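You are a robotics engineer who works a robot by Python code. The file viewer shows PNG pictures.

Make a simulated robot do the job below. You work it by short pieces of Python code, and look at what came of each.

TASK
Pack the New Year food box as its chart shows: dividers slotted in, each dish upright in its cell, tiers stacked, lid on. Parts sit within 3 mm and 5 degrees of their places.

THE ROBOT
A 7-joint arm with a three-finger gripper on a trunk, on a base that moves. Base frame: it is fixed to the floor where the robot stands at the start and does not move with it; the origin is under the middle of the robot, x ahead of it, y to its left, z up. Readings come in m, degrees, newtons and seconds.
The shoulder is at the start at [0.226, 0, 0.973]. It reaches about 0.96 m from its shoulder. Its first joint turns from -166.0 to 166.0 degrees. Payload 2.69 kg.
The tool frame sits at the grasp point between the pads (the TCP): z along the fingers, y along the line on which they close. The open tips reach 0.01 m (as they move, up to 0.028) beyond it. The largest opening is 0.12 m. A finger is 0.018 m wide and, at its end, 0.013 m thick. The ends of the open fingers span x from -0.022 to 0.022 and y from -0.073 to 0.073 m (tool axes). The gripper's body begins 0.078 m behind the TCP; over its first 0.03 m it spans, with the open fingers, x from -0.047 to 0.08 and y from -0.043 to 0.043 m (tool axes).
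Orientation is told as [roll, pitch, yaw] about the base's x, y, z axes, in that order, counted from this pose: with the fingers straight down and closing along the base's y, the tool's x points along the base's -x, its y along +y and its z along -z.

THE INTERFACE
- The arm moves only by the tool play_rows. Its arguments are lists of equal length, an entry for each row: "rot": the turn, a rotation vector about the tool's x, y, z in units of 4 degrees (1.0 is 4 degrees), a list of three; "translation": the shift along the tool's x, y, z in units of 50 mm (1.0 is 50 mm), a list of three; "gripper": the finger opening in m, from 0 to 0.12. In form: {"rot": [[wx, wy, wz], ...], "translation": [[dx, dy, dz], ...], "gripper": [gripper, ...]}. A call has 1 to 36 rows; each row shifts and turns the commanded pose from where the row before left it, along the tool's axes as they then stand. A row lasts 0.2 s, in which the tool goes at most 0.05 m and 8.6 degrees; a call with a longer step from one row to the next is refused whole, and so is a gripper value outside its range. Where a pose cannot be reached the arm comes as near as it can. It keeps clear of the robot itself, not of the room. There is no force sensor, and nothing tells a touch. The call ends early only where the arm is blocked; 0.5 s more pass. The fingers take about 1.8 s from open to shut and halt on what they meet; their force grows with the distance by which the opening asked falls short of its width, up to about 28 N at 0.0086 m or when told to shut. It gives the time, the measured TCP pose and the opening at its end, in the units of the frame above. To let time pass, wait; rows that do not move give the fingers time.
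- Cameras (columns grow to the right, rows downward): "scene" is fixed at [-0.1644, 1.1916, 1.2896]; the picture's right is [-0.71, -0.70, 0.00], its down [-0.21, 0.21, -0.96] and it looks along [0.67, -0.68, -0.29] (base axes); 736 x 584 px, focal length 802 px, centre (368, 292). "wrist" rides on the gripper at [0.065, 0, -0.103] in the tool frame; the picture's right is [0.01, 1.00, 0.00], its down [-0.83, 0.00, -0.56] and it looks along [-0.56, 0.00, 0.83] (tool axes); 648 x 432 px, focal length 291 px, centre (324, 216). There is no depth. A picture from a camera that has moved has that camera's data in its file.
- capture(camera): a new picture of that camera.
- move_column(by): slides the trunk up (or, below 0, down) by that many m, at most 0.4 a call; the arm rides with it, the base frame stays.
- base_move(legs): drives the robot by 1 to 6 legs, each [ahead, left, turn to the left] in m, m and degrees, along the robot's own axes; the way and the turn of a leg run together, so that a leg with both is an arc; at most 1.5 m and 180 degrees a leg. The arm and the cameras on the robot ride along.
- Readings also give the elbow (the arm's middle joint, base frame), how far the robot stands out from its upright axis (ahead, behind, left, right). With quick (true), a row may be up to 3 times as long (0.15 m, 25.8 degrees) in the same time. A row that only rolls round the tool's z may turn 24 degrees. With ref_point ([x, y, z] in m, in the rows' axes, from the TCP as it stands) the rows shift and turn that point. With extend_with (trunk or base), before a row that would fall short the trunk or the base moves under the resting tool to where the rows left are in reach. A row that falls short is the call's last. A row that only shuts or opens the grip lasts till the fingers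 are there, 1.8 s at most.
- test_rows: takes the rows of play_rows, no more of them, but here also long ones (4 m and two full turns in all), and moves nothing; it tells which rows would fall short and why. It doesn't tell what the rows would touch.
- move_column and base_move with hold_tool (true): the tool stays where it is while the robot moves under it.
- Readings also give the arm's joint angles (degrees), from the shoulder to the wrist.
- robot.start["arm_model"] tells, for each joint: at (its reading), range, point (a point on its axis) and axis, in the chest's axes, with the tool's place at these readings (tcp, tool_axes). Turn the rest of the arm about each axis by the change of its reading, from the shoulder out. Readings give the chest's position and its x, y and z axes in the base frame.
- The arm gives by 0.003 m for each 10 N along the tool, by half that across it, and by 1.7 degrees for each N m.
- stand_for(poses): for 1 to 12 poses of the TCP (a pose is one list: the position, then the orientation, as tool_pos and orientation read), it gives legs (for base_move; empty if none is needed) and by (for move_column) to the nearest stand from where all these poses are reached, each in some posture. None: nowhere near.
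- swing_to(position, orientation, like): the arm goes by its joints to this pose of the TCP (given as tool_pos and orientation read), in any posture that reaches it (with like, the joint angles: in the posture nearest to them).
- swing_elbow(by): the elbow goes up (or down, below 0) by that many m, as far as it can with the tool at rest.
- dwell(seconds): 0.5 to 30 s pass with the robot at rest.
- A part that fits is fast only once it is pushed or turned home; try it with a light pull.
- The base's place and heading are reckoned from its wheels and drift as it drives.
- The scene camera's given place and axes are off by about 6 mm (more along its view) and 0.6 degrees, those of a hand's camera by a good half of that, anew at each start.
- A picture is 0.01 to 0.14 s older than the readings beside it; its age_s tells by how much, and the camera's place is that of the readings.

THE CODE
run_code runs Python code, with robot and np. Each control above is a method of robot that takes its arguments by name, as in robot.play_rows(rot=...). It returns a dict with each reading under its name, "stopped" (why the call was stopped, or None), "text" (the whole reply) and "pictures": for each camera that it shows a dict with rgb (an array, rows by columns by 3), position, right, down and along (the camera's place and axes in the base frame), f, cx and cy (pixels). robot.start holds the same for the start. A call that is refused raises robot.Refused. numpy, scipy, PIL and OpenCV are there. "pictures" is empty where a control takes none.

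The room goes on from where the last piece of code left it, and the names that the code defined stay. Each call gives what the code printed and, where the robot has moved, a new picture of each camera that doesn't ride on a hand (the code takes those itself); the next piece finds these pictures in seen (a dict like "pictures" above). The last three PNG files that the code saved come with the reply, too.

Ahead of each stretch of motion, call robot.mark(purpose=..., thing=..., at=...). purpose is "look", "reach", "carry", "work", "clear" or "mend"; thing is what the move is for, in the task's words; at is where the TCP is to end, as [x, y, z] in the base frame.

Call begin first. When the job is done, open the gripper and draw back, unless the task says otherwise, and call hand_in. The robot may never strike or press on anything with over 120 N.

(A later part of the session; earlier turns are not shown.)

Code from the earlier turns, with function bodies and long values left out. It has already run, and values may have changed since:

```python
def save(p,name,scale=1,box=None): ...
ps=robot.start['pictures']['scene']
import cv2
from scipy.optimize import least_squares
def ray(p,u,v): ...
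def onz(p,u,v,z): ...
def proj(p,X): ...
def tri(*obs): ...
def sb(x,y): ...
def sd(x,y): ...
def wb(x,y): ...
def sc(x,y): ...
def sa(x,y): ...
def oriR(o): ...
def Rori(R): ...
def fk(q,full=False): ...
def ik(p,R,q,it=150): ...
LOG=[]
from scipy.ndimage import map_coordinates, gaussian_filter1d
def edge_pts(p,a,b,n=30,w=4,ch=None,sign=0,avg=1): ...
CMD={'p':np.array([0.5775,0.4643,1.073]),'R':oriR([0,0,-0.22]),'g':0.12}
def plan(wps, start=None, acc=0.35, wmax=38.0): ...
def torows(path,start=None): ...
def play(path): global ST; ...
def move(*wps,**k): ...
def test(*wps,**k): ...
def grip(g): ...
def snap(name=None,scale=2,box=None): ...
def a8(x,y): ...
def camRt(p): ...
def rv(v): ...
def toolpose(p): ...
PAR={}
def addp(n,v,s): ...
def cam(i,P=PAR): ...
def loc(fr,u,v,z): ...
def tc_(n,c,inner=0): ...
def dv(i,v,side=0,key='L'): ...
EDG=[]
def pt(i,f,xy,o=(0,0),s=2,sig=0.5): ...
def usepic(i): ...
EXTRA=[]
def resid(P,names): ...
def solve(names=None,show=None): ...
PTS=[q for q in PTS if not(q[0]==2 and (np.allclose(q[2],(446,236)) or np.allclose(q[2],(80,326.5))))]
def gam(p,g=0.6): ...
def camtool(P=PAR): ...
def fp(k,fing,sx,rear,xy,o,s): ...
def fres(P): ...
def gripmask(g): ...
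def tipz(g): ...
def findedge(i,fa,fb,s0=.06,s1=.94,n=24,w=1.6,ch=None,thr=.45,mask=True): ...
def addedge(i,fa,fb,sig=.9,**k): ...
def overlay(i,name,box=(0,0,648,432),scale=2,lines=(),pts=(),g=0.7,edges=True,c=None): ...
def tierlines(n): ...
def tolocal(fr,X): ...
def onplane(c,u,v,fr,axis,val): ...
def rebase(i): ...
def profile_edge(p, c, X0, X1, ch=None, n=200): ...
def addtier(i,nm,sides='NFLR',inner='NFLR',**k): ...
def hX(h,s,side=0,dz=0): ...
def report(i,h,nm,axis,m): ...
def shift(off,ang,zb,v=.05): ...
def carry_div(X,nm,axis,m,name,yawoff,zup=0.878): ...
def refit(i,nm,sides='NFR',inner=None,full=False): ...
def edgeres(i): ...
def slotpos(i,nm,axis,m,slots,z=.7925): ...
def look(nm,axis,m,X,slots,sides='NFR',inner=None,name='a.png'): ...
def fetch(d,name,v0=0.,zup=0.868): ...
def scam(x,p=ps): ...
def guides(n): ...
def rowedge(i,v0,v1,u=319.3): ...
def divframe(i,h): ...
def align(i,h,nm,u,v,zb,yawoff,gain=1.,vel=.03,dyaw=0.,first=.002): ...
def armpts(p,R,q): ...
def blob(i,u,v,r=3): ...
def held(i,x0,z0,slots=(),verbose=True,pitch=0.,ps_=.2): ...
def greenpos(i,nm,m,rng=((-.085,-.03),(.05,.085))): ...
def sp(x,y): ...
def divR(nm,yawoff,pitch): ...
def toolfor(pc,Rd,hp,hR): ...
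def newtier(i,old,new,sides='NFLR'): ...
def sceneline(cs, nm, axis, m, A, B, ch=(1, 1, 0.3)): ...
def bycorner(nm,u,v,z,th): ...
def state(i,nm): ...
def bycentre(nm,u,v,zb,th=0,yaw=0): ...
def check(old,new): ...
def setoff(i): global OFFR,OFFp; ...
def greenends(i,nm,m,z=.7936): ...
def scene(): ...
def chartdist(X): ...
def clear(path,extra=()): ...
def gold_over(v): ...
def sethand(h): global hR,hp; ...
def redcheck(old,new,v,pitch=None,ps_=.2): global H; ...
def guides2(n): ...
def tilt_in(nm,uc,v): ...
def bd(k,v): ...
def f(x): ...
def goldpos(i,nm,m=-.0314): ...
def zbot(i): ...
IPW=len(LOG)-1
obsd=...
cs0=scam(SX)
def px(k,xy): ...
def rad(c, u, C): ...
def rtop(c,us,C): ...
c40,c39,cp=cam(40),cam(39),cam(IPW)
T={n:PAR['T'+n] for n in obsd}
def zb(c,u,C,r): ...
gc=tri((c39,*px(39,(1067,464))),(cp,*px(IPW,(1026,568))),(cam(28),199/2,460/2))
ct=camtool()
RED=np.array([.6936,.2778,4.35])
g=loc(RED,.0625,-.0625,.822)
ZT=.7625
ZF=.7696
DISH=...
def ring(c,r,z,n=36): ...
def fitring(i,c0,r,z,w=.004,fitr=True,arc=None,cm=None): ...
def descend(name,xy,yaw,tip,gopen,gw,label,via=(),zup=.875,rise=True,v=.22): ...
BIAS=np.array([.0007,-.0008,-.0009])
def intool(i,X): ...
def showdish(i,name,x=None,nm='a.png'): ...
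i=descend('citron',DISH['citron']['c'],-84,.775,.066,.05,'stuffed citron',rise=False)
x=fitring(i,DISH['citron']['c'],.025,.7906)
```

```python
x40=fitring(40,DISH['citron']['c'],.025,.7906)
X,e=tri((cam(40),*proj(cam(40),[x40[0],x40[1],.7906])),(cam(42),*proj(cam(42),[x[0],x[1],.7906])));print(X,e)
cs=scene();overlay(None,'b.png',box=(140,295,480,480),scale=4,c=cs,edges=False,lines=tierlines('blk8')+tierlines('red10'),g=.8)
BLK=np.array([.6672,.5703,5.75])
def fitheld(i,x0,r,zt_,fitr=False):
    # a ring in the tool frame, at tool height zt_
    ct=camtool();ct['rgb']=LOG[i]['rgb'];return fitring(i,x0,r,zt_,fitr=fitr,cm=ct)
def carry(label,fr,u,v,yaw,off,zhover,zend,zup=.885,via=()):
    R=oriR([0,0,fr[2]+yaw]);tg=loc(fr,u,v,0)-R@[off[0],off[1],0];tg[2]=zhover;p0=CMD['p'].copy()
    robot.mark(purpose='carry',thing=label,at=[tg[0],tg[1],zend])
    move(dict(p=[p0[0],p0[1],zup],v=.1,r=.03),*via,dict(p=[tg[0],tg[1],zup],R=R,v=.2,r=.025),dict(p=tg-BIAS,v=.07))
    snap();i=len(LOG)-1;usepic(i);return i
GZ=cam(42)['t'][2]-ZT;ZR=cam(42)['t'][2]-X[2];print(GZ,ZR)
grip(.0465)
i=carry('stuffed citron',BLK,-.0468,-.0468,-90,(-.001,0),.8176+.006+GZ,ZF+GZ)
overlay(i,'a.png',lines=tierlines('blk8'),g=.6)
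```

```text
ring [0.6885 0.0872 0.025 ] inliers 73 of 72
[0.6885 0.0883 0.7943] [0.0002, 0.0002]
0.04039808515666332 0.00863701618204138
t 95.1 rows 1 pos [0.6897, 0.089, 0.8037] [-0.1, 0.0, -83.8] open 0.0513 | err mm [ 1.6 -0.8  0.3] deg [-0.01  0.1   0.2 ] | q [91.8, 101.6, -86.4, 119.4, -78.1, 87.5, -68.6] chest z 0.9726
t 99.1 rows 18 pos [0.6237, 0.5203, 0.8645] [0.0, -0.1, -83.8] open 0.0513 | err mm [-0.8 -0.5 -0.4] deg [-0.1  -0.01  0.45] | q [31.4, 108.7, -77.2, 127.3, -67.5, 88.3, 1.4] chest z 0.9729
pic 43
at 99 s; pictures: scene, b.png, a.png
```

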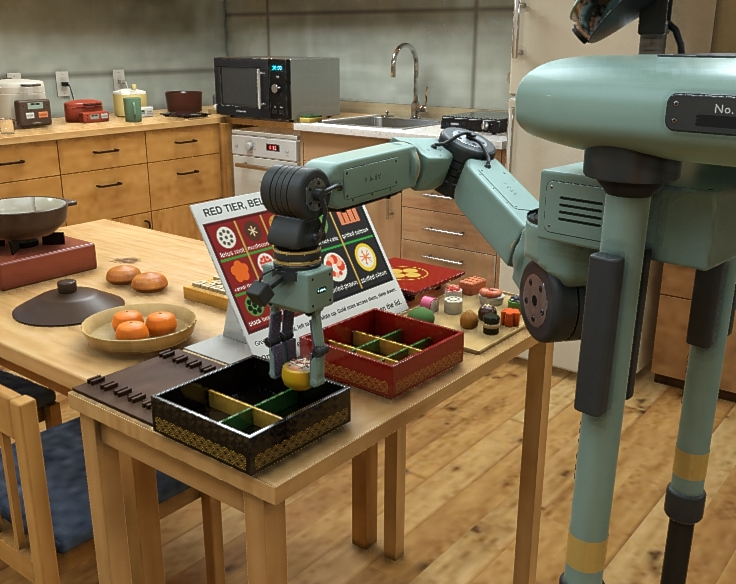

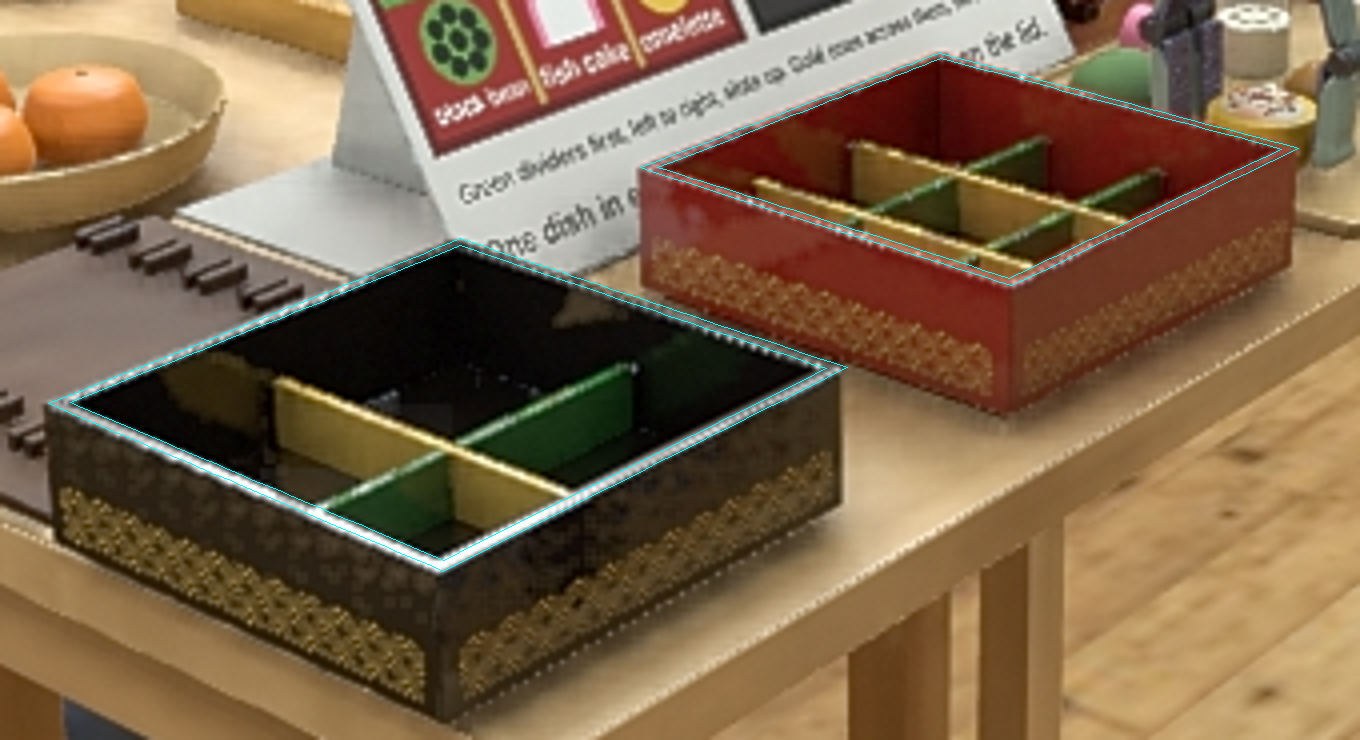

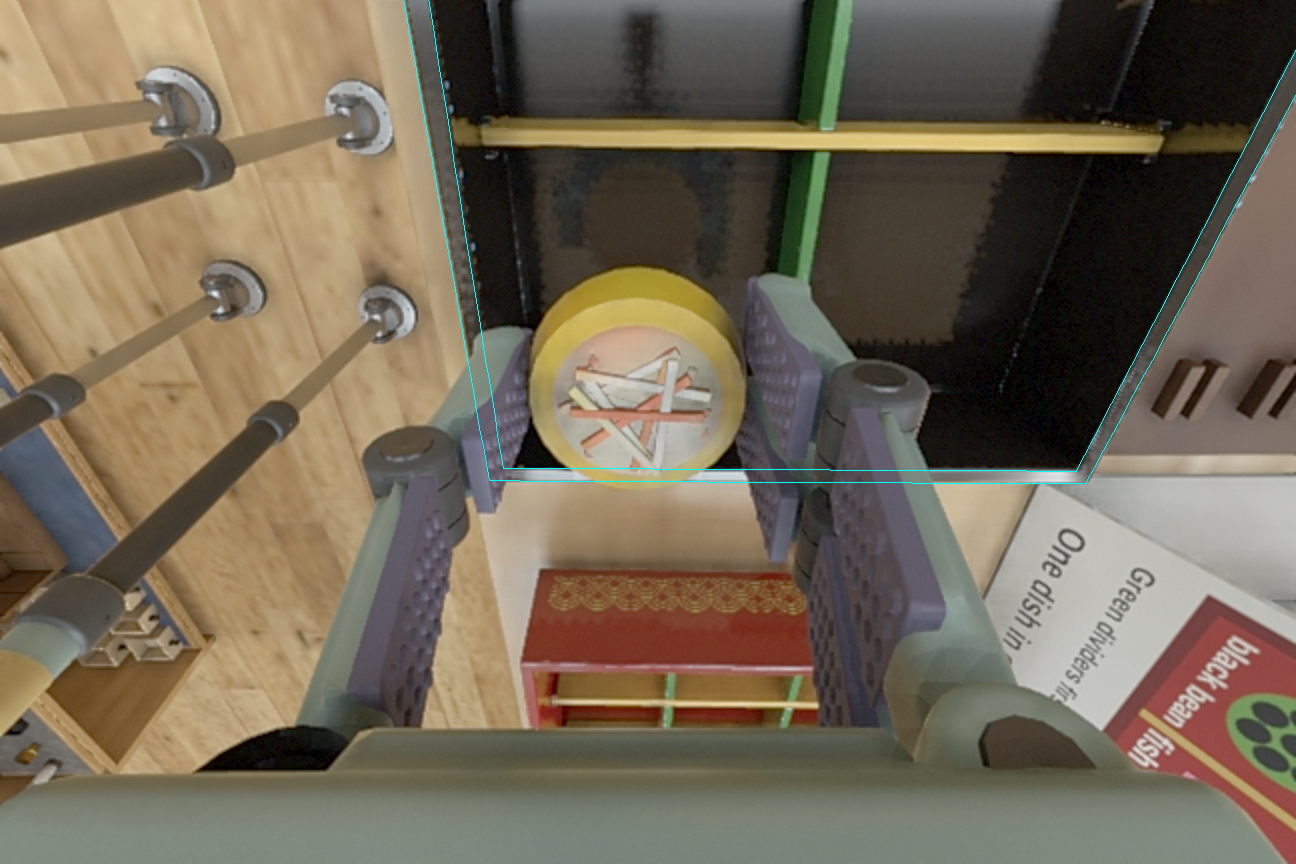

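```python
addp('B',BLK,.0001);addp('R',RED,.0001)
def locate(i,nm,sides='NFLR'):
    LOG[i]['mask']=gripmask(LOG[i]['open'])
    m=LOG[i]['mask'];cv2.circle(m,(320,190),62,1,-1)
    for k in range(2):
        EDG[:]=[e for e in EDG if e[0]!=i];addtier(i,nm,sides,sides,w=3 if k==0 else 1.6,n=40,sig=1.1)
        keep=EDG[:];pk=PTS[:];ex=EXTRA[:];EDG[:]=[e for e in keep if e[0]==i];PTS[:]=[];EXTRA[:]=[]
        solve(['c%d'%i],show=['c%d'%i] if k else []);EDG[:]=keep;PTS[:]=pk;EXTRA[:]=ex
    edgeres(i)
def lower(i,nm,u,v,off,zend,vel=.05):
    c=cam(i);X=c['t']+c['R']@np.array(off);q=tolocal(PAR[nm],X);print('dish off its place mm',((q[:2]-[u,v])*1000).round(1))
    d=loc(PAR[nm],u,v,0)[:2]-X[:2];p=CMD['p']+[d[0],d[1],0];dz=zend-c['t'][2]
    move(dict(p=p+[0,0,max(dz*.3,-.004)],v=vel*.6,r=.003),dict(p=p+[0,0,dz+.004],v=vel,r=.001),dict(p=p+[0,0,dz],v=.02))
    snap();j=len(LOG)-1;usepic(j);return j
locate(43,'B','NFR');xh=fitheld(43,(0,0),.0245,ZR)
j=lower(43,'B',-.0468,-.0468,(xh[0],xh[1],GZ),ZF+GZ+.0003)
locate(j,'B','NFR');c=cam(j);print('dish at',tolocal(BLK,c['t']+c['R']@[xh[0],xh[1],GZ])*1000, fitheld(j,(0,0),.0245,ZR))
overlay(j,'a.png',lines=tierlines('B'),g=.6)
```

```text
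rms 0.38
rms 0.38
c43 [-0.0003  0.      0.0001  0.0262  0.0223 -0.0393] +- [0.0001 0.0003 0.0002 0.0744 0.0731 0.0719]
15 -0.3 | 11 0.26 | 22 -0.32 | 22 0.31 | 7 -0.36 | 5 0.6 | 
ring [-0.0005 -0.      0.0243] inliers 46 of 50
dish off its place mm [-2.3  0.8]
t 100.8 rows 7 pos [0.6277, 0.52, 0.8098] [0.0, 0.0, -83.8] open 0.0513 | err mm [ 0.8 -0.3 -1.3] deg [0.   0.   0.45] | q [30.7, 105.6, -84.8, 129.4, -74.7, 84.0, 2.4] chest z 0.9729
pic 44
rms 0.65
rms 0.4
c44 [-0.0006 -0.0002  0.0001 -0.0018  0.0333  0.0086] +- [0.0001 0.0002 0.0002 0.0785 0.0687 0.0699]
13 -0.07 | 5 -0.1 | 15 0.07 | 10 -0.18 | 
ring [-0.0005 -0.      0.0244] inliers 50 of 50
dish at [-45.2755 -46.732  769.4279] [-0.0005 -0.      0.0244]
at 101 s; pictures: scene, a.png
```

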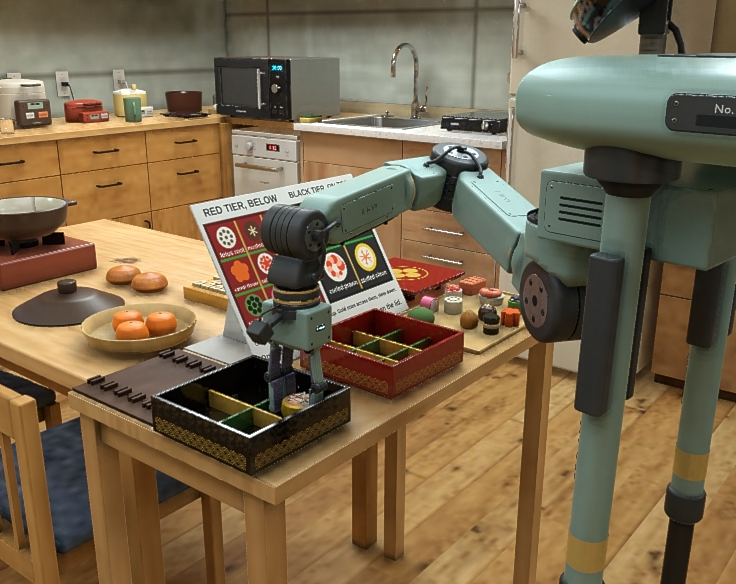

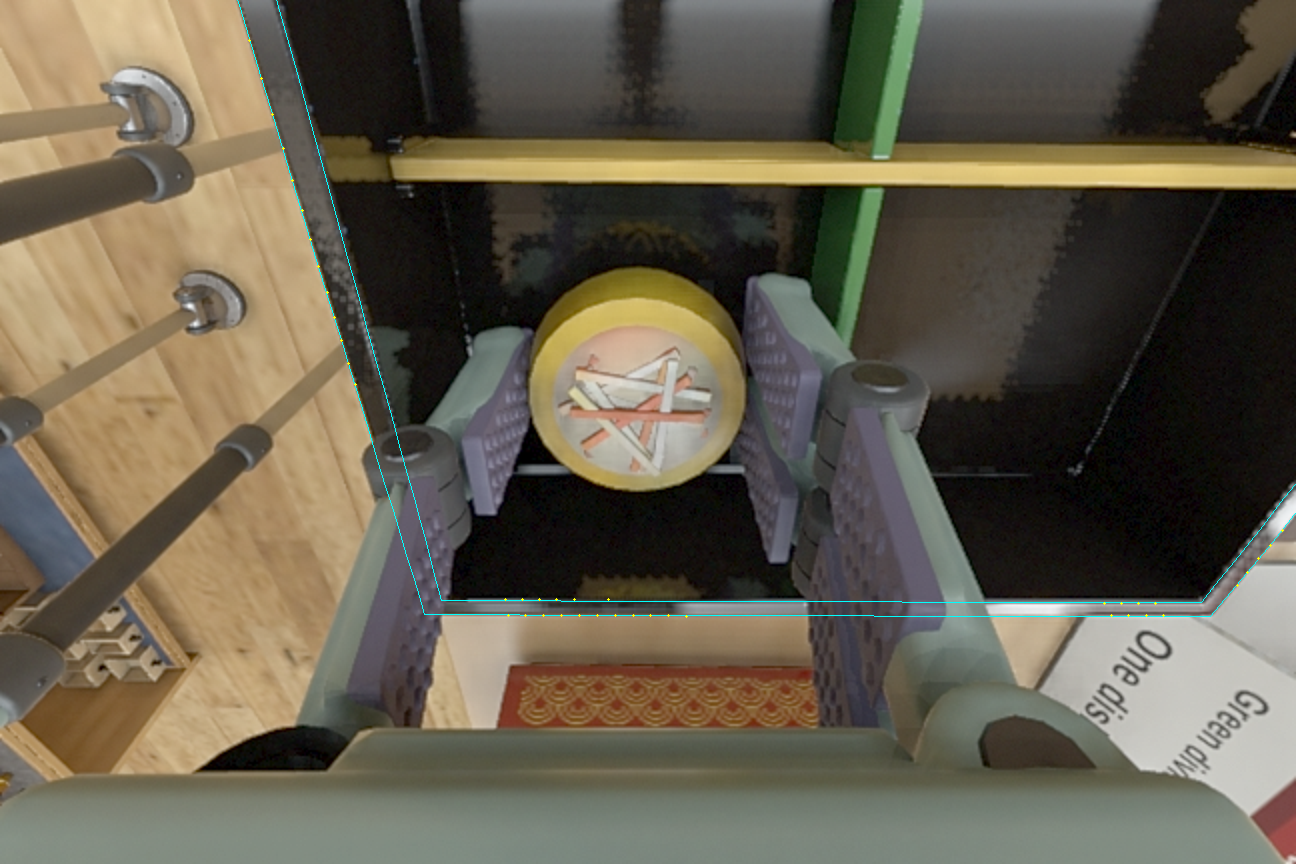

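```python
def silh(i,seed,test_,cm=None):
    im=np.asarray(LOG[i]['rgb']).astype(float);m=test_(im).astype(np.uint8);m=cv2.morphologyEx(m,cv2.MORPH_CLOSE,np.ones((3,3),np.uint8))
    n,lab=cv2.connectedComponents(m);l=lab[int(seed[1]),int(seed[0])]
    cn=max(cv2.findContours((lab==l).astype(np.uint8),cv2.RETR_EXTERNAL,cv2.CHAIN_APPROX_NONE)[0],key=len)[:,0]
    mk=gripmask(LOG[i]['open']);cn=cn[(mk[cn[:,1],cn[:,0]]==0)&(cn[:,0]>2)];ctr=np.array(seed);d=cn+.5-ctr
    return cn+.5+.5*d/np.linalg.norm(d,axis=1)[:,None]
def ellres(c,U,x):
    C=np.array([x[0],x[1],x[2]]);S=np.array([1,1,x[3]/x[4]]);D=c['along']+np.outer((U[:,0]-c['cx'])/c['f'],c['right'])+np.outer((U[:,1]-c['cy'])/c['f'],c['down'])
    D=D*S;D/=np.linalg.norm(D,axis=1)[:,None];o=(c['position']-C)*S;return np.linalg.norm(np.cross(D,o),axis=1)-x[3]
isg=lambda im:(im[...,1]>1.2*im[...,0])&(im[...,1]>1.3*im[...,2])
S_=[(cam(i),silh(i,proj(cam(i),[.7794,.0785,.777]),isg)) for i in(28,29,31,39,40,IPW)]
s=least_squares(lambda x:np.concatenate([ellres(c,U,x) for c,U in S_])/.0005,[.7794,.0785,.777,.026,.016],loss='cauchy',x_scale=.001);print(s.x,np.median(np.abs(s.fun)))
DISH['green'].update(c=s.x[:2].copy(),r=s.x[3],zr=s.x[2]);GE=s.x.copy()
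def release(g,label,zup=.875):
    p0=CMD['p'];robot.mark(purpose='clear',thing=label,at=[p0[0],p0[1],zup]);grip(g)
release(.056,'stuffed citron');DISH['citron']['done']=1
i=descend('green',DISH['green']['c'],-84,.770,.068,.052,'green rice cake')
U=silh(i,proj(cam(i),GE[:3]),isg);s=least_squares(lambda x:ellres(cam(i),U,np.r_[x,GE[2:]])/.0005,GE[:2],loss='cauchy',x_scale=.001);showdish(i,'green',[*s.x,GE[3]])
```

```text
[0.7805 0.0788 0.7776 0.0252 0.0175] 0.9793521426435872
t 101.4 rows 1 pos [0.6276, 0.5201, 0.8098] [0.0, 0.0, -83.8] open 0.0556 | err mm [ 0.7 -0.2 -1.3] deg [0.   0.   0.45] | q [30.7, 105.6, -84.8, 129.4, -74.7, 84.0, 2.4] chest z 0.9726
t 105.6 rows 19 pos [0.7808, 0.0792, 0.7983] [0.2, 0.0, -83.7] open 0.0673 | err mm [ 1.  -0.4  0.1] deg [ 0.02 -0.2   0.3 ] | q [78.1, 94.6, -84.6, 102.3, -84.6, 94.1, -71.8] chest z 0.9714
pic 45
green in tool mm [ 0.5  0.6 36.1] tip above tray 8.6
at 106 s; pictures: scene, a.png
```

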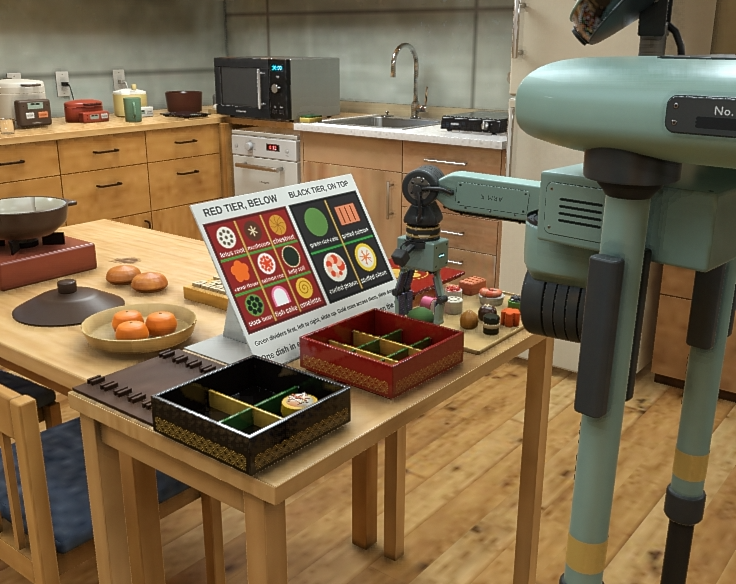

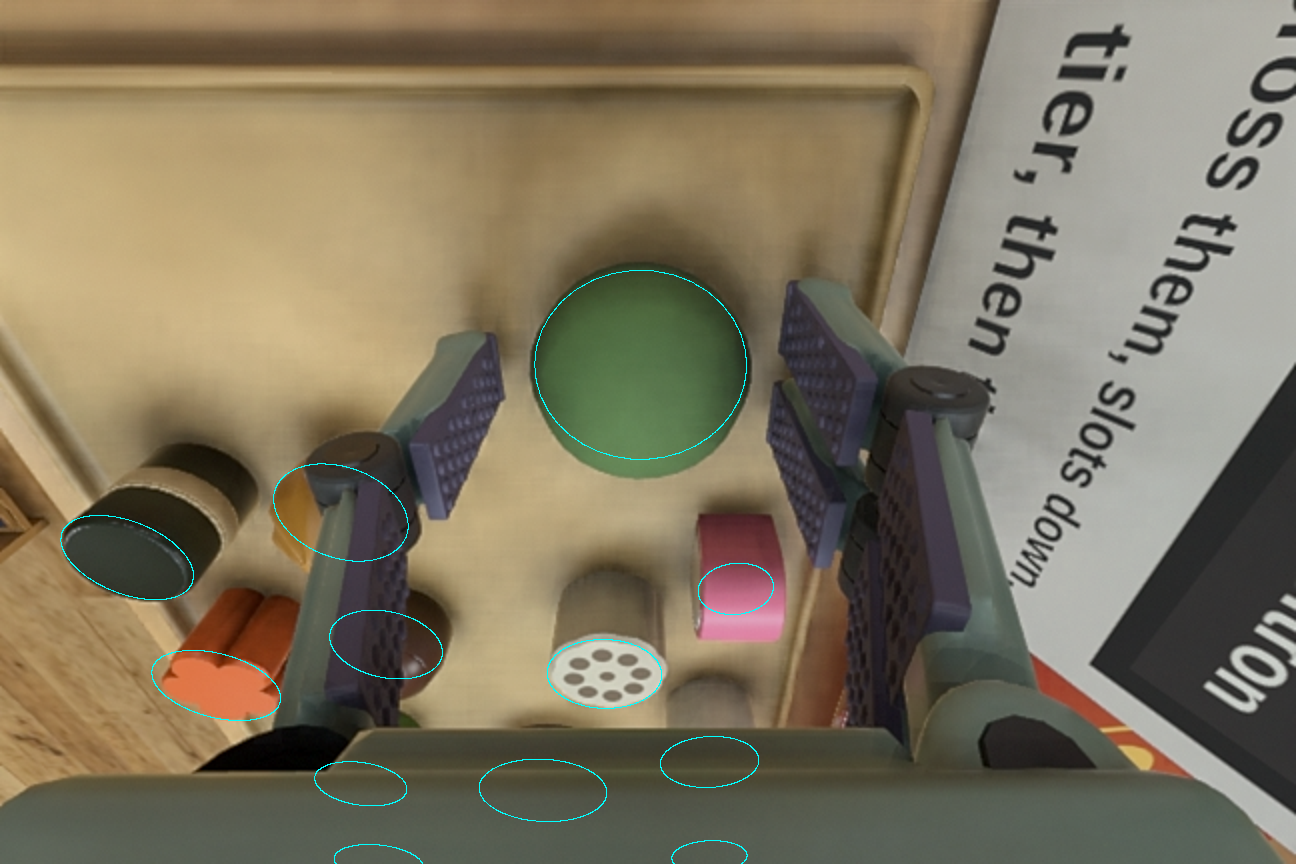

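```python
GZ=cam(45)['t'][2]-ZT;ZR=cam(45)['t'][2]-GE[2]
grip(.047)
i=carry('green rice cake',BLK,.0468,.0468,-90,(0,0),.8176+.006+GZ,ZF+GZ)
locate(i,'B','NFR')
U=silh(i,(320,180),isg);s=least_squares(lambda x:ellres(camtool(),U,np.r_[x,ZR,GE[3:]])/.0005,[0,0],loss='cauchy',x_scale=.001);xh=s.x;print(xh)
overlay(i,'a.png',lines=tierlines('B'),g=.6)
```

```text
t 106.5 rows 1 pos [0.7808, 0.0791, 0.7984] [0.2, -0.1, -83.7] open 0.0485 | err mm [ 1.  -0.5  0.2] deg [-0.08 -0.21  0.3 ] | q [78.2, 94.6, -84.6, 102.3, -84.6, 94.1, -71.8] chest z 0.9715
t 111.1 rows 21 pos [0.7088, 0.6209, 0.8597] [0.4, 0.0, -84.3] open 0.0478 | err mm [ 0.4 -1.5 -0.8] deg [ 0.04 -0.4  -0.05] | q [13.4, 108.1, -86.0, 102.6, -71.9, 89.8, -5.9] chest z 0.9715
pic 46
rms 0.67
rms 0.38
c46 [-0.0008 -0.0003  0.0006 -0.0657  0.0336 -0.0432] +- [0.0002 0.0003 0.0002 0.0728 0.0779 0.0698]
33 0.17 | 18 -0.43 | 5 0.02 | 6 -0.25 | 10 0.06 | 19 -0.13 | 
[-0.0007 -0.    ]
at 111 s; pictures: scene, a.png
```

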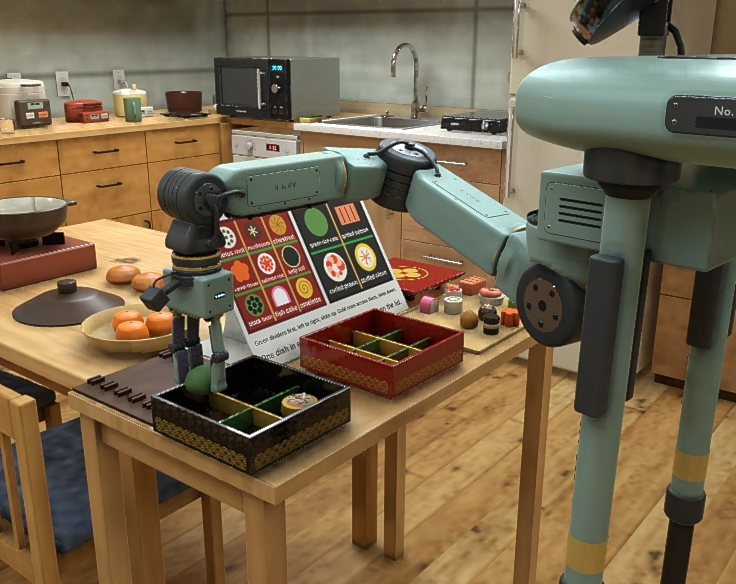

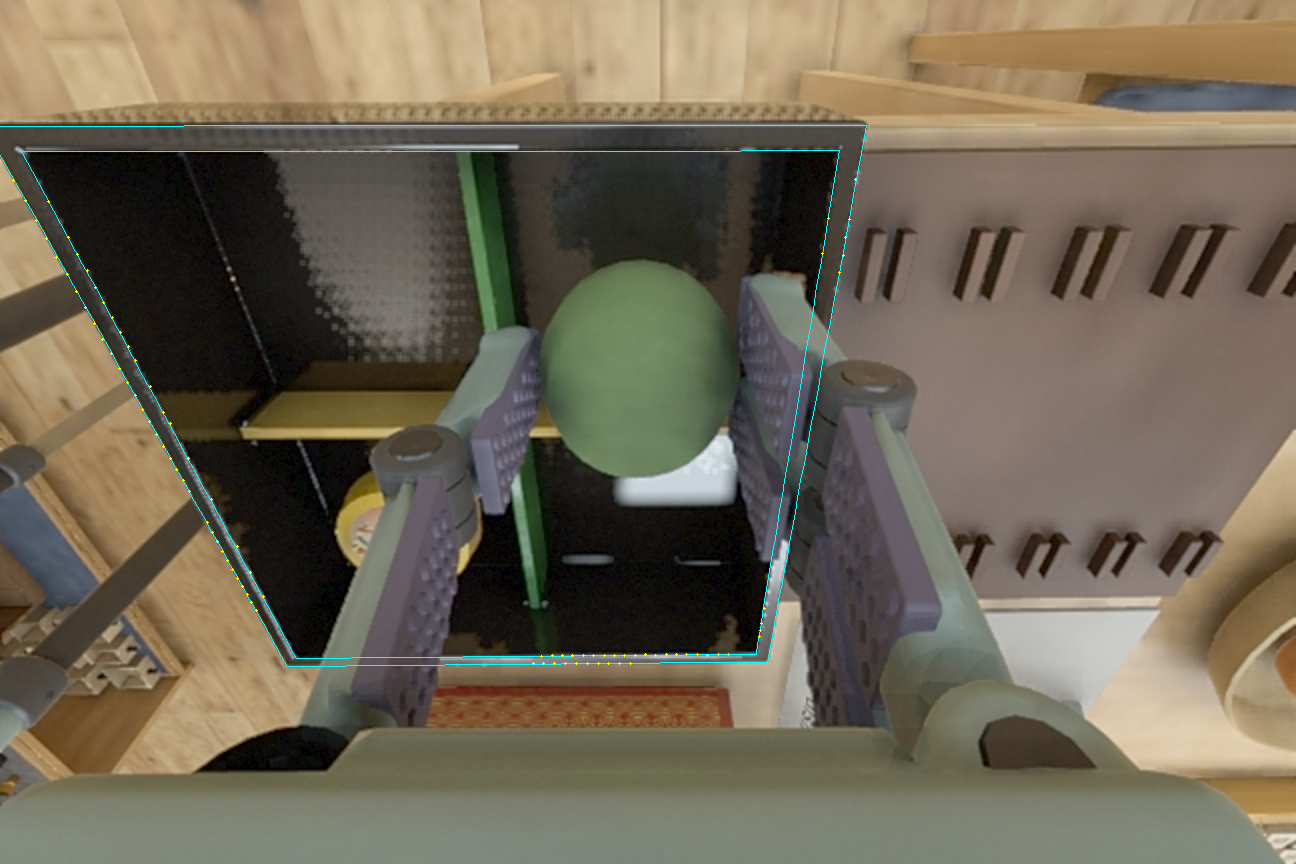

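```python
j=lower(46,'B',.0468,.0468,(xh[0],xh[1],GZ),ZF+GZ+.0003)
locate(j,'B','NFRL');c=cam(j);print('dish at',tolocal(BLK,c['t']+c['R']@[xh[0],xh[1],GZ])*1000)
overlay(j,'b.png',lines=tierlines('B'),g=.6)
if c['t'][2]-GZ<ZF+.0025:
    release(.056,'green rice cake');DISH['green']['done']=1
    g=DISH['prawn']['c']
    robot.mark(purpose='reach',thing='curled prawn',at=[g[0],g[1],.796])
    p0=CMD['p'].copy()
    move(dict(p=[p0[0],p0[1],.875],v=.12,r=.025),dict(p=[g[0],g[1]+.02,.875],o=[0,0,-84],g=.07,v=.22,r=.02),dict(p=[g[0],g[1],.85],v=.1))
    snap();i=len(LOG)-1;usepic(i);showdish(i,'prawn')
```

```text
dish off its place mm [-0.7 -1.3]
t 112.8 rows 7 pos [0.7101, 0.6216, 0.805] [0.4, 0.0, -84.3] open 0.0478 | err mm [ 1.1 -2.1 -0.9] deg [ 0.04 -0.4  -0.05] | q [12.9, 104.4, -90.9, 104.6, -76.6, 85.6, -4.7] chest z 0.9715
pic 47
rms 0.32
rms 0.33
c47 [-0.0003 -0.0002  0.0003 -0.0045  0.03   -0.0218] +- [0.0002 0.0001 0.0002 0.0782 0.0794 0.0608]
8 -0.13 | 4 -0.04 | 17 -0.19 | 13 0.24 | 
dish at [ 47.0898  46.682  769.1273]
t 113.4 rows 1 pos [0.71, 0.6217, 0.8051] [0.4, 0.0, -84.3] open 0.0555 | err mm [ 1.  -2.  -0.8] deg [ 0.04 -0.4  -0.05] | q [12.9, 104.4, -90.9, 104.6, -76.7, 85.6, -4.7] chest z 0.9716
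t 118.3 rows 23 pos [0.762, -0.1228, 0.8493] [0.4, 0.1, -84.0] open 0.0691 | err mm [ 0.9  0.2 -0.7] deg [ 0.14 -0.39 -0.  ] | q [82.4, 98.8, -84.2, 73.8, -82.9, 97.6, -103.7] chest z 0.9713
pic 48
prawn in tool mm [-0.5 -1.5 86.8] tip above tray 59.7
at 118 s; pictures: scene, b.png, a.png
```

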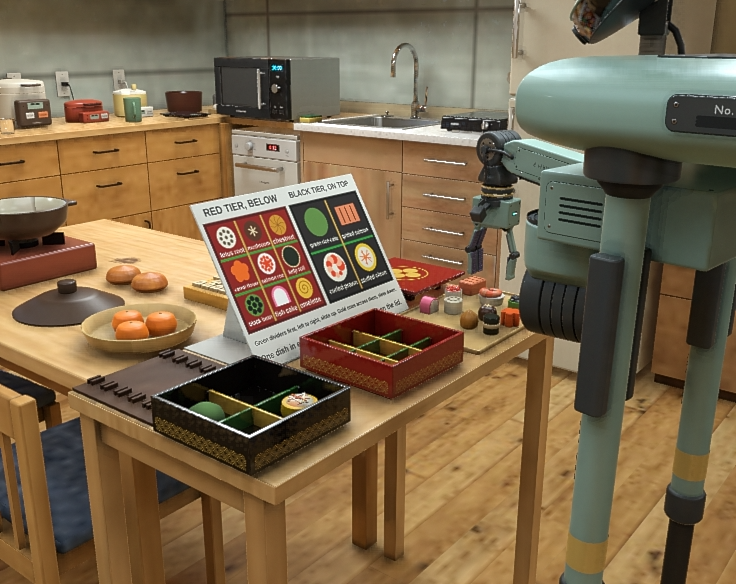

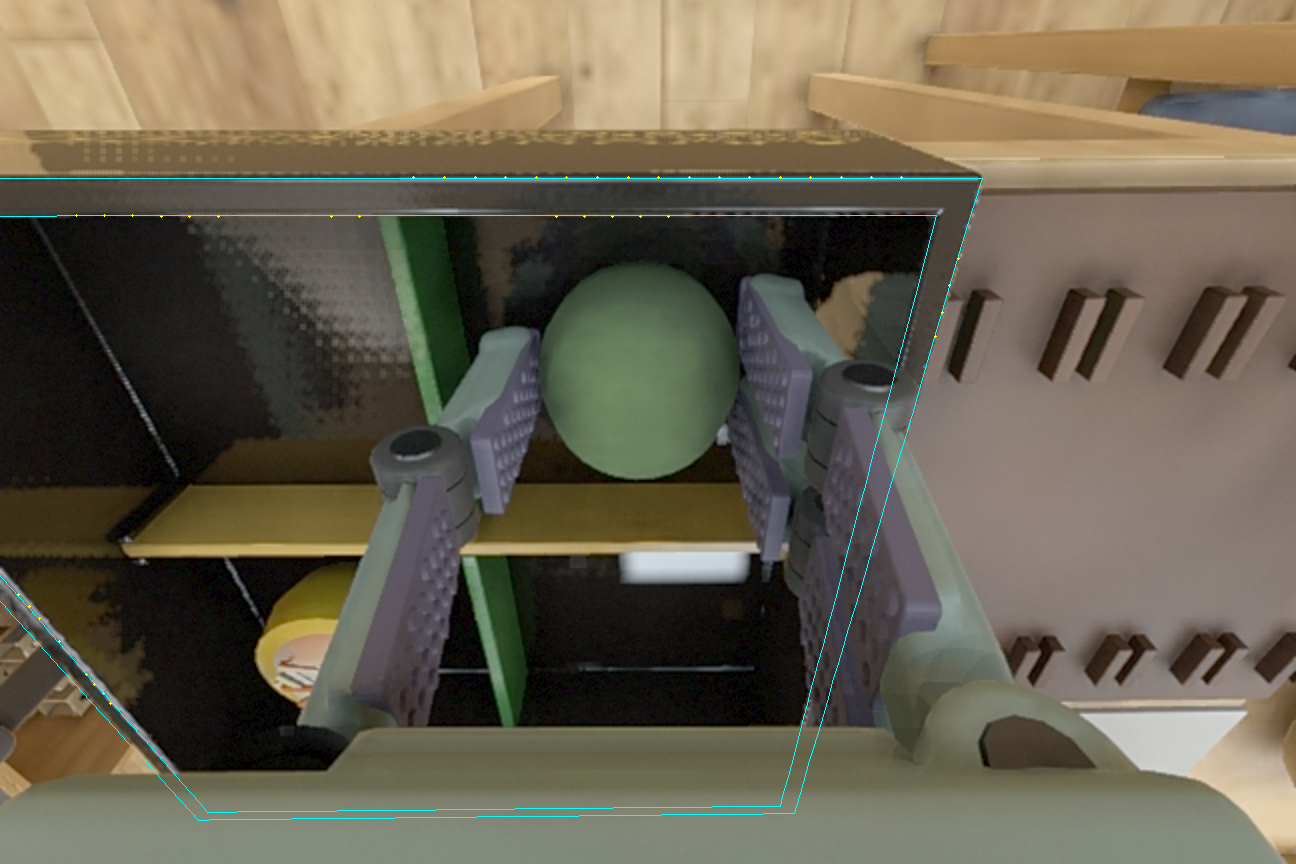

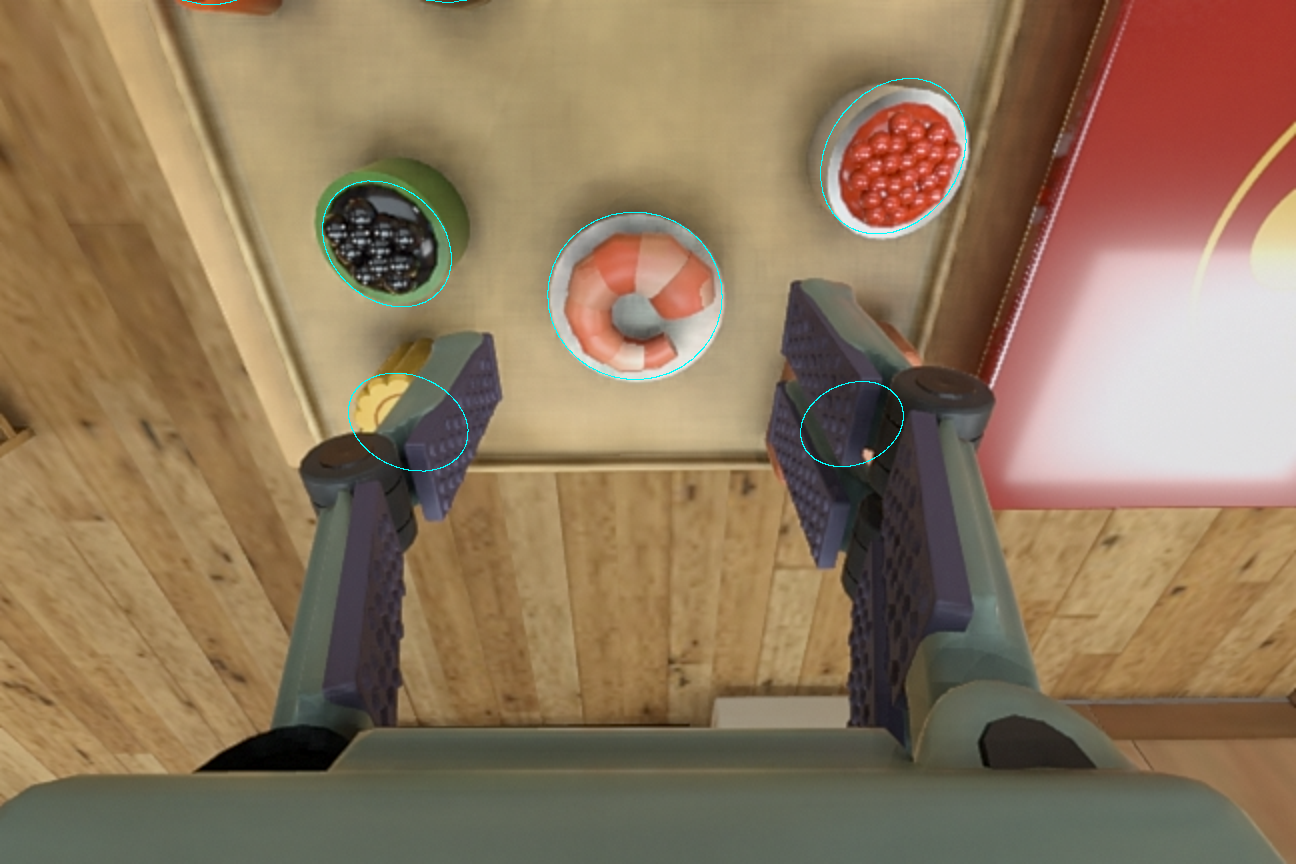

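```python
x=fitring(48,DISH['prawn']['c'],.027,.7791,w=.002)
c=cam(48);g=np.array([x[0],x[1],.770+tipz(.054)]);d=g-c['t']
move(dict(p=CMD['p']+[d[0],d[1],-.015],v=.08,r=.005),dict(p=CMD['p']+d,g=.068,v=.07))
snap();i=len(LOG)-1;usepic(i);x=fitring(i,x[:2],.027,.7791,w=.002);showdish(i,'prawn',x,'b.png')
GZ=cam(i)['t'][2]-ZT;ZR=cam(i)['t'][2]-.7791
if np.abs(intool(i,[x[0],x[1],ZT])[:2]).max()<.003:
    grip(.0495)
    i=carry('curled prawn',BLK,-.0468,.0468,-90,(0,0),.8176+.006+GZ,ZF+GZ)
    locate(i,'B','NFRL');xh=fitheld(i,(0,0),x[2],ZR)
    overlay(i,'a.png',lines=tierlines('B'),g=.6)
```

```text
ring [ 0.7619 -0.1237  0.0271] inliers 73 of 72
t 119.9 rows 5 pos [0.7617, -0.1246, 0.7969] [0.4, 0.0, -84.1] open 0.068 | err mm [ 0.7 -0.5 -0.9] deg [ 0.04 -0.4  -0.1 ] | q [83.1, 95.0, -87.2, 75.9, -85.7, 93.6, -103.0] chest z 0.9713
pic 49
ring [ 0.762  -0.1244  0.0271] inliers 71 of 72
prawn in tool mm [-0.  -0.2 34.5] tip above tray 7.3
t 120.7 rows 1 pos [0.7618, -0.1246, 0.7969] [0.4, 0.0, -84.1] open 0.0524 | err mm [ 0.8 -0.5 -0.9] deg [ 0.04 -0.4  -0.1 ] | q [83.1, 95.0, -87.2, 75.9, -85.7, 93.6, -103.0] chest z 0.9713
t 126.2 rows 26 pos [0.615, 0.6108, 0.8578] [0.1, 0.0, -83.9] open 0.0524 | err mm [-0.2 -2.2 -1.2] deg [ 0.01 -0.1   0.35] | q [14.8, 109.2, -82.3, 117.7, -69.6, 87.7, 7.7] chest z 0.9723
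pic 50
rms 0.38
rms 0.43
c50 [ 0.0001 -0.0008  0.001  -0.0674 -0.0123 -0.0197] +- [0.0001 0.0001 0.0002 0.0656 0.0721 0.0479]
23 -0.08 | 21 0.11 | 25 0.21 | 19 -0.33 | 25 0.38 | 18 -0.6 | 7 -0.26 | 18 -0.12 | 
ring [-0.     -0.0002  0.0273] inliers 41 of 48
at 126 s; pictures: scene, b.png, a.png
```

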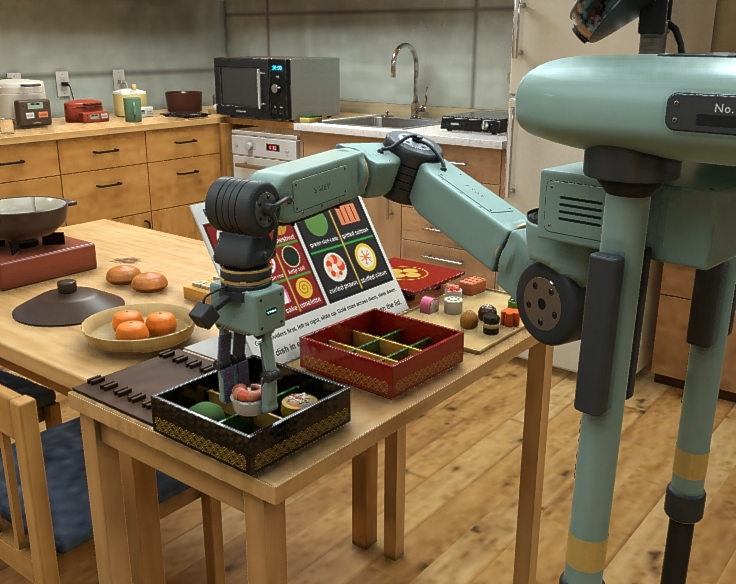

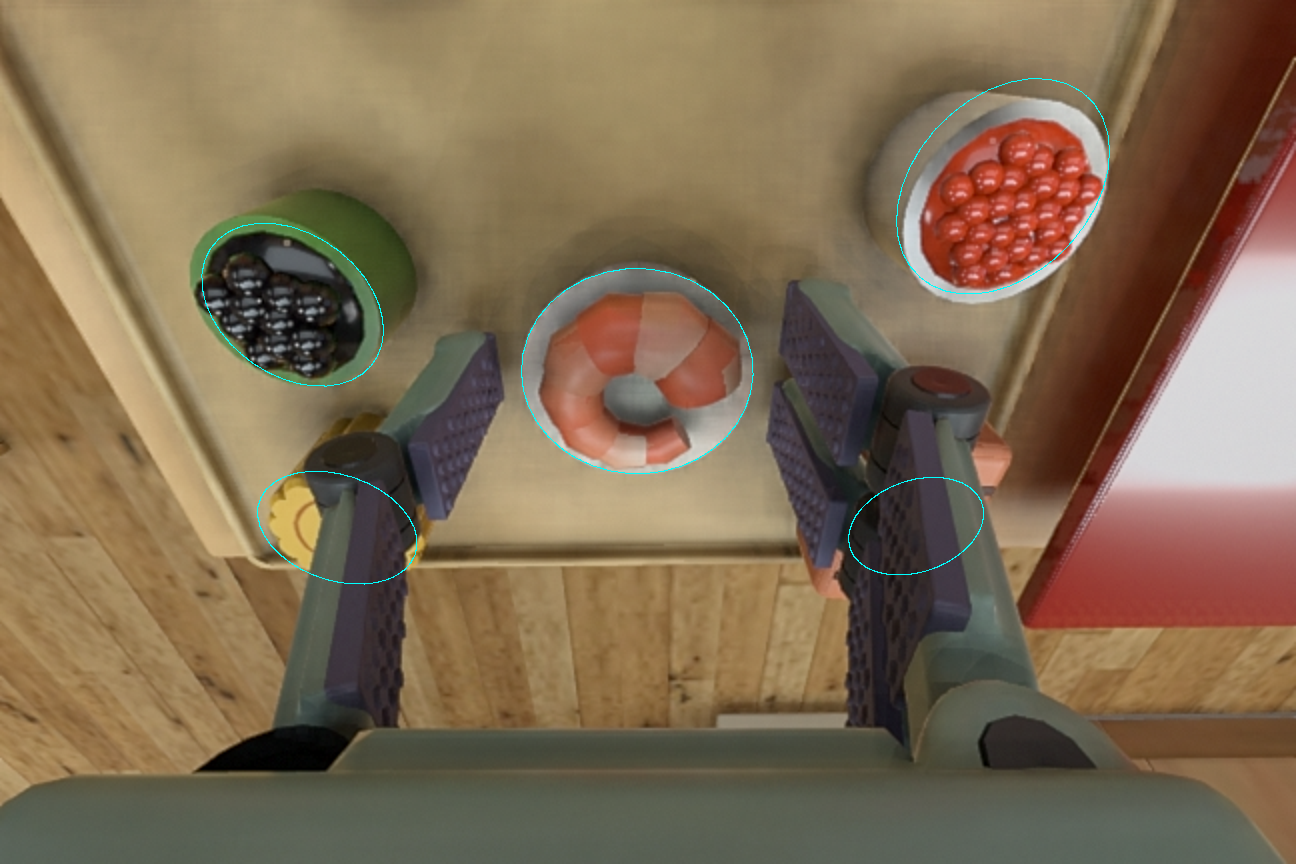

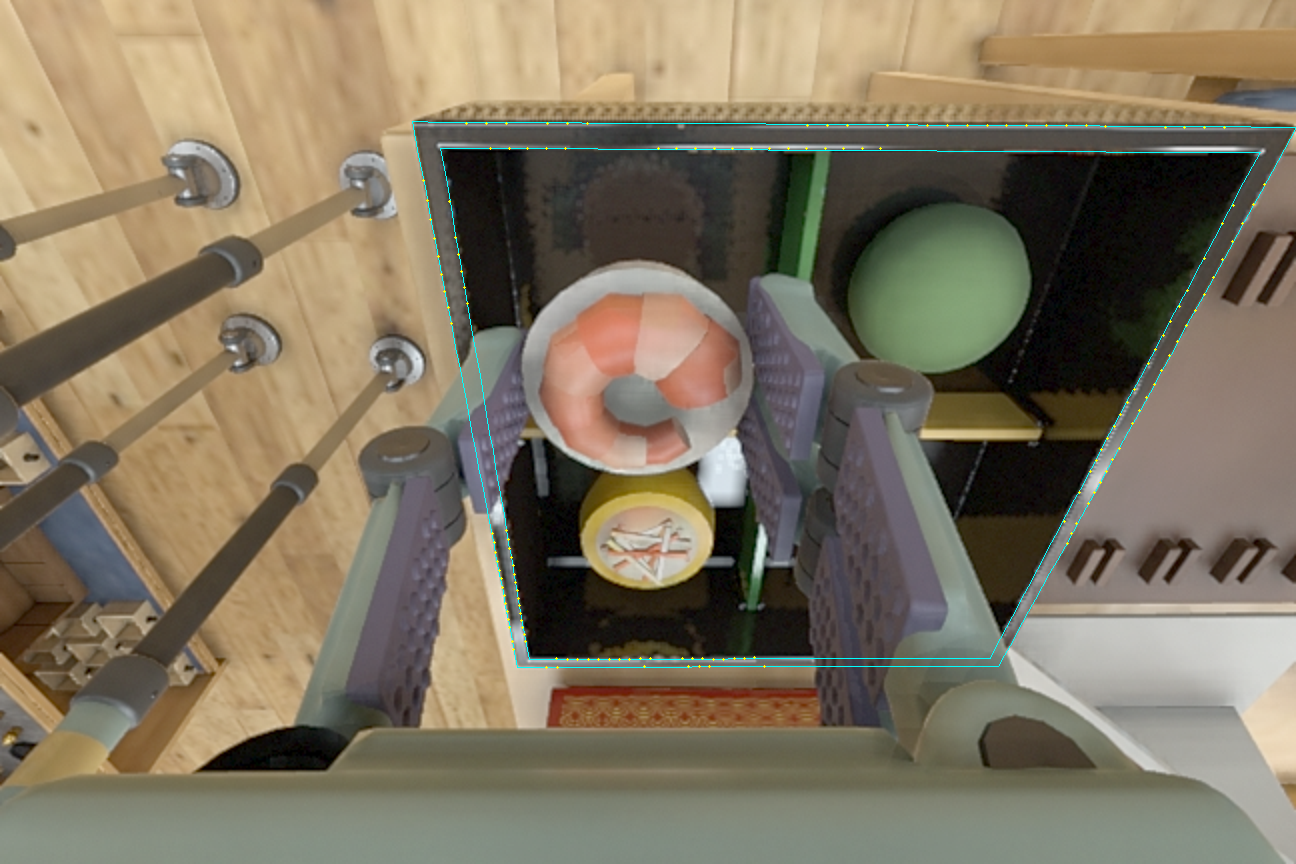

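```python
j=lower(50,'B',-.0468,.0468,(xh[0],xh[1],GZ),ZF+GZ+.0003)
locate(j,'B','NFRL');c=cam(j);print('dish at',tolocal(BLK,c['t']+c['R']@[xh[0],xh[1],GZ])*1000)
save(gam(LOG[49],.7),'a.png',5,(480,20,648,330))
save(gam(LOG[42],.7),'b.png',8,(530,305,648,370))
save(gam(LOG[28],.7),'c.png',10,(0,280,90,390))
print('NR',tri((cam(49),1028/2,628/2),(cam(IPW),*wb(297,636)[1:]),(cs0,*(px('s',(472,160))-PAR['sdx']))))
print('NL',tri((cam(39),*px(39,(1090,832))),(cam(40),1000/2,481/2),(cam(IPW),*wb(680,602)[1:]),(cam(42),1122/2,673/2)))
```

```text
dish off its place mm [-1.6 -1.3]
t 128.0 rows 7 pos [0.6159, 0.6145, 0.8025] [0.2, 0.0, -83.9] open 0.0524 | err mm [-0.8  0.1 -2.3] deg [ 0.02 -0.2   0.35] | q [13.6, 105.8, -88.9, 119.5, -75.9, 83.3, 9.1] chest z 0.9724
pic 51
rms 0.42
rms 0.49
c51 [ 0.0001 -0.0005  0.0005 -0.0117 -0.0478 -0.0979] +- [0.0001 0.0001 0.0002 0.0785 0.083  0.0747]
6 -0.41 | 4 0.65 | 11 0.64 | 11 -0.56 | 20 -0.03 | 14 -0.02 | 
dish at [-46.4036  48.3518 768.375 ]
NR (array([ 0.8768, -0.1804,  0.7948]), [0.0017, 0.0013, 0.0007])
NL (array([0.8507, 0.013 , 0.7981]), [0.0036, 0.0013, 0.0019, 0.004])
at 128 s; pictures: scene, a.png, b.png, c.png
```

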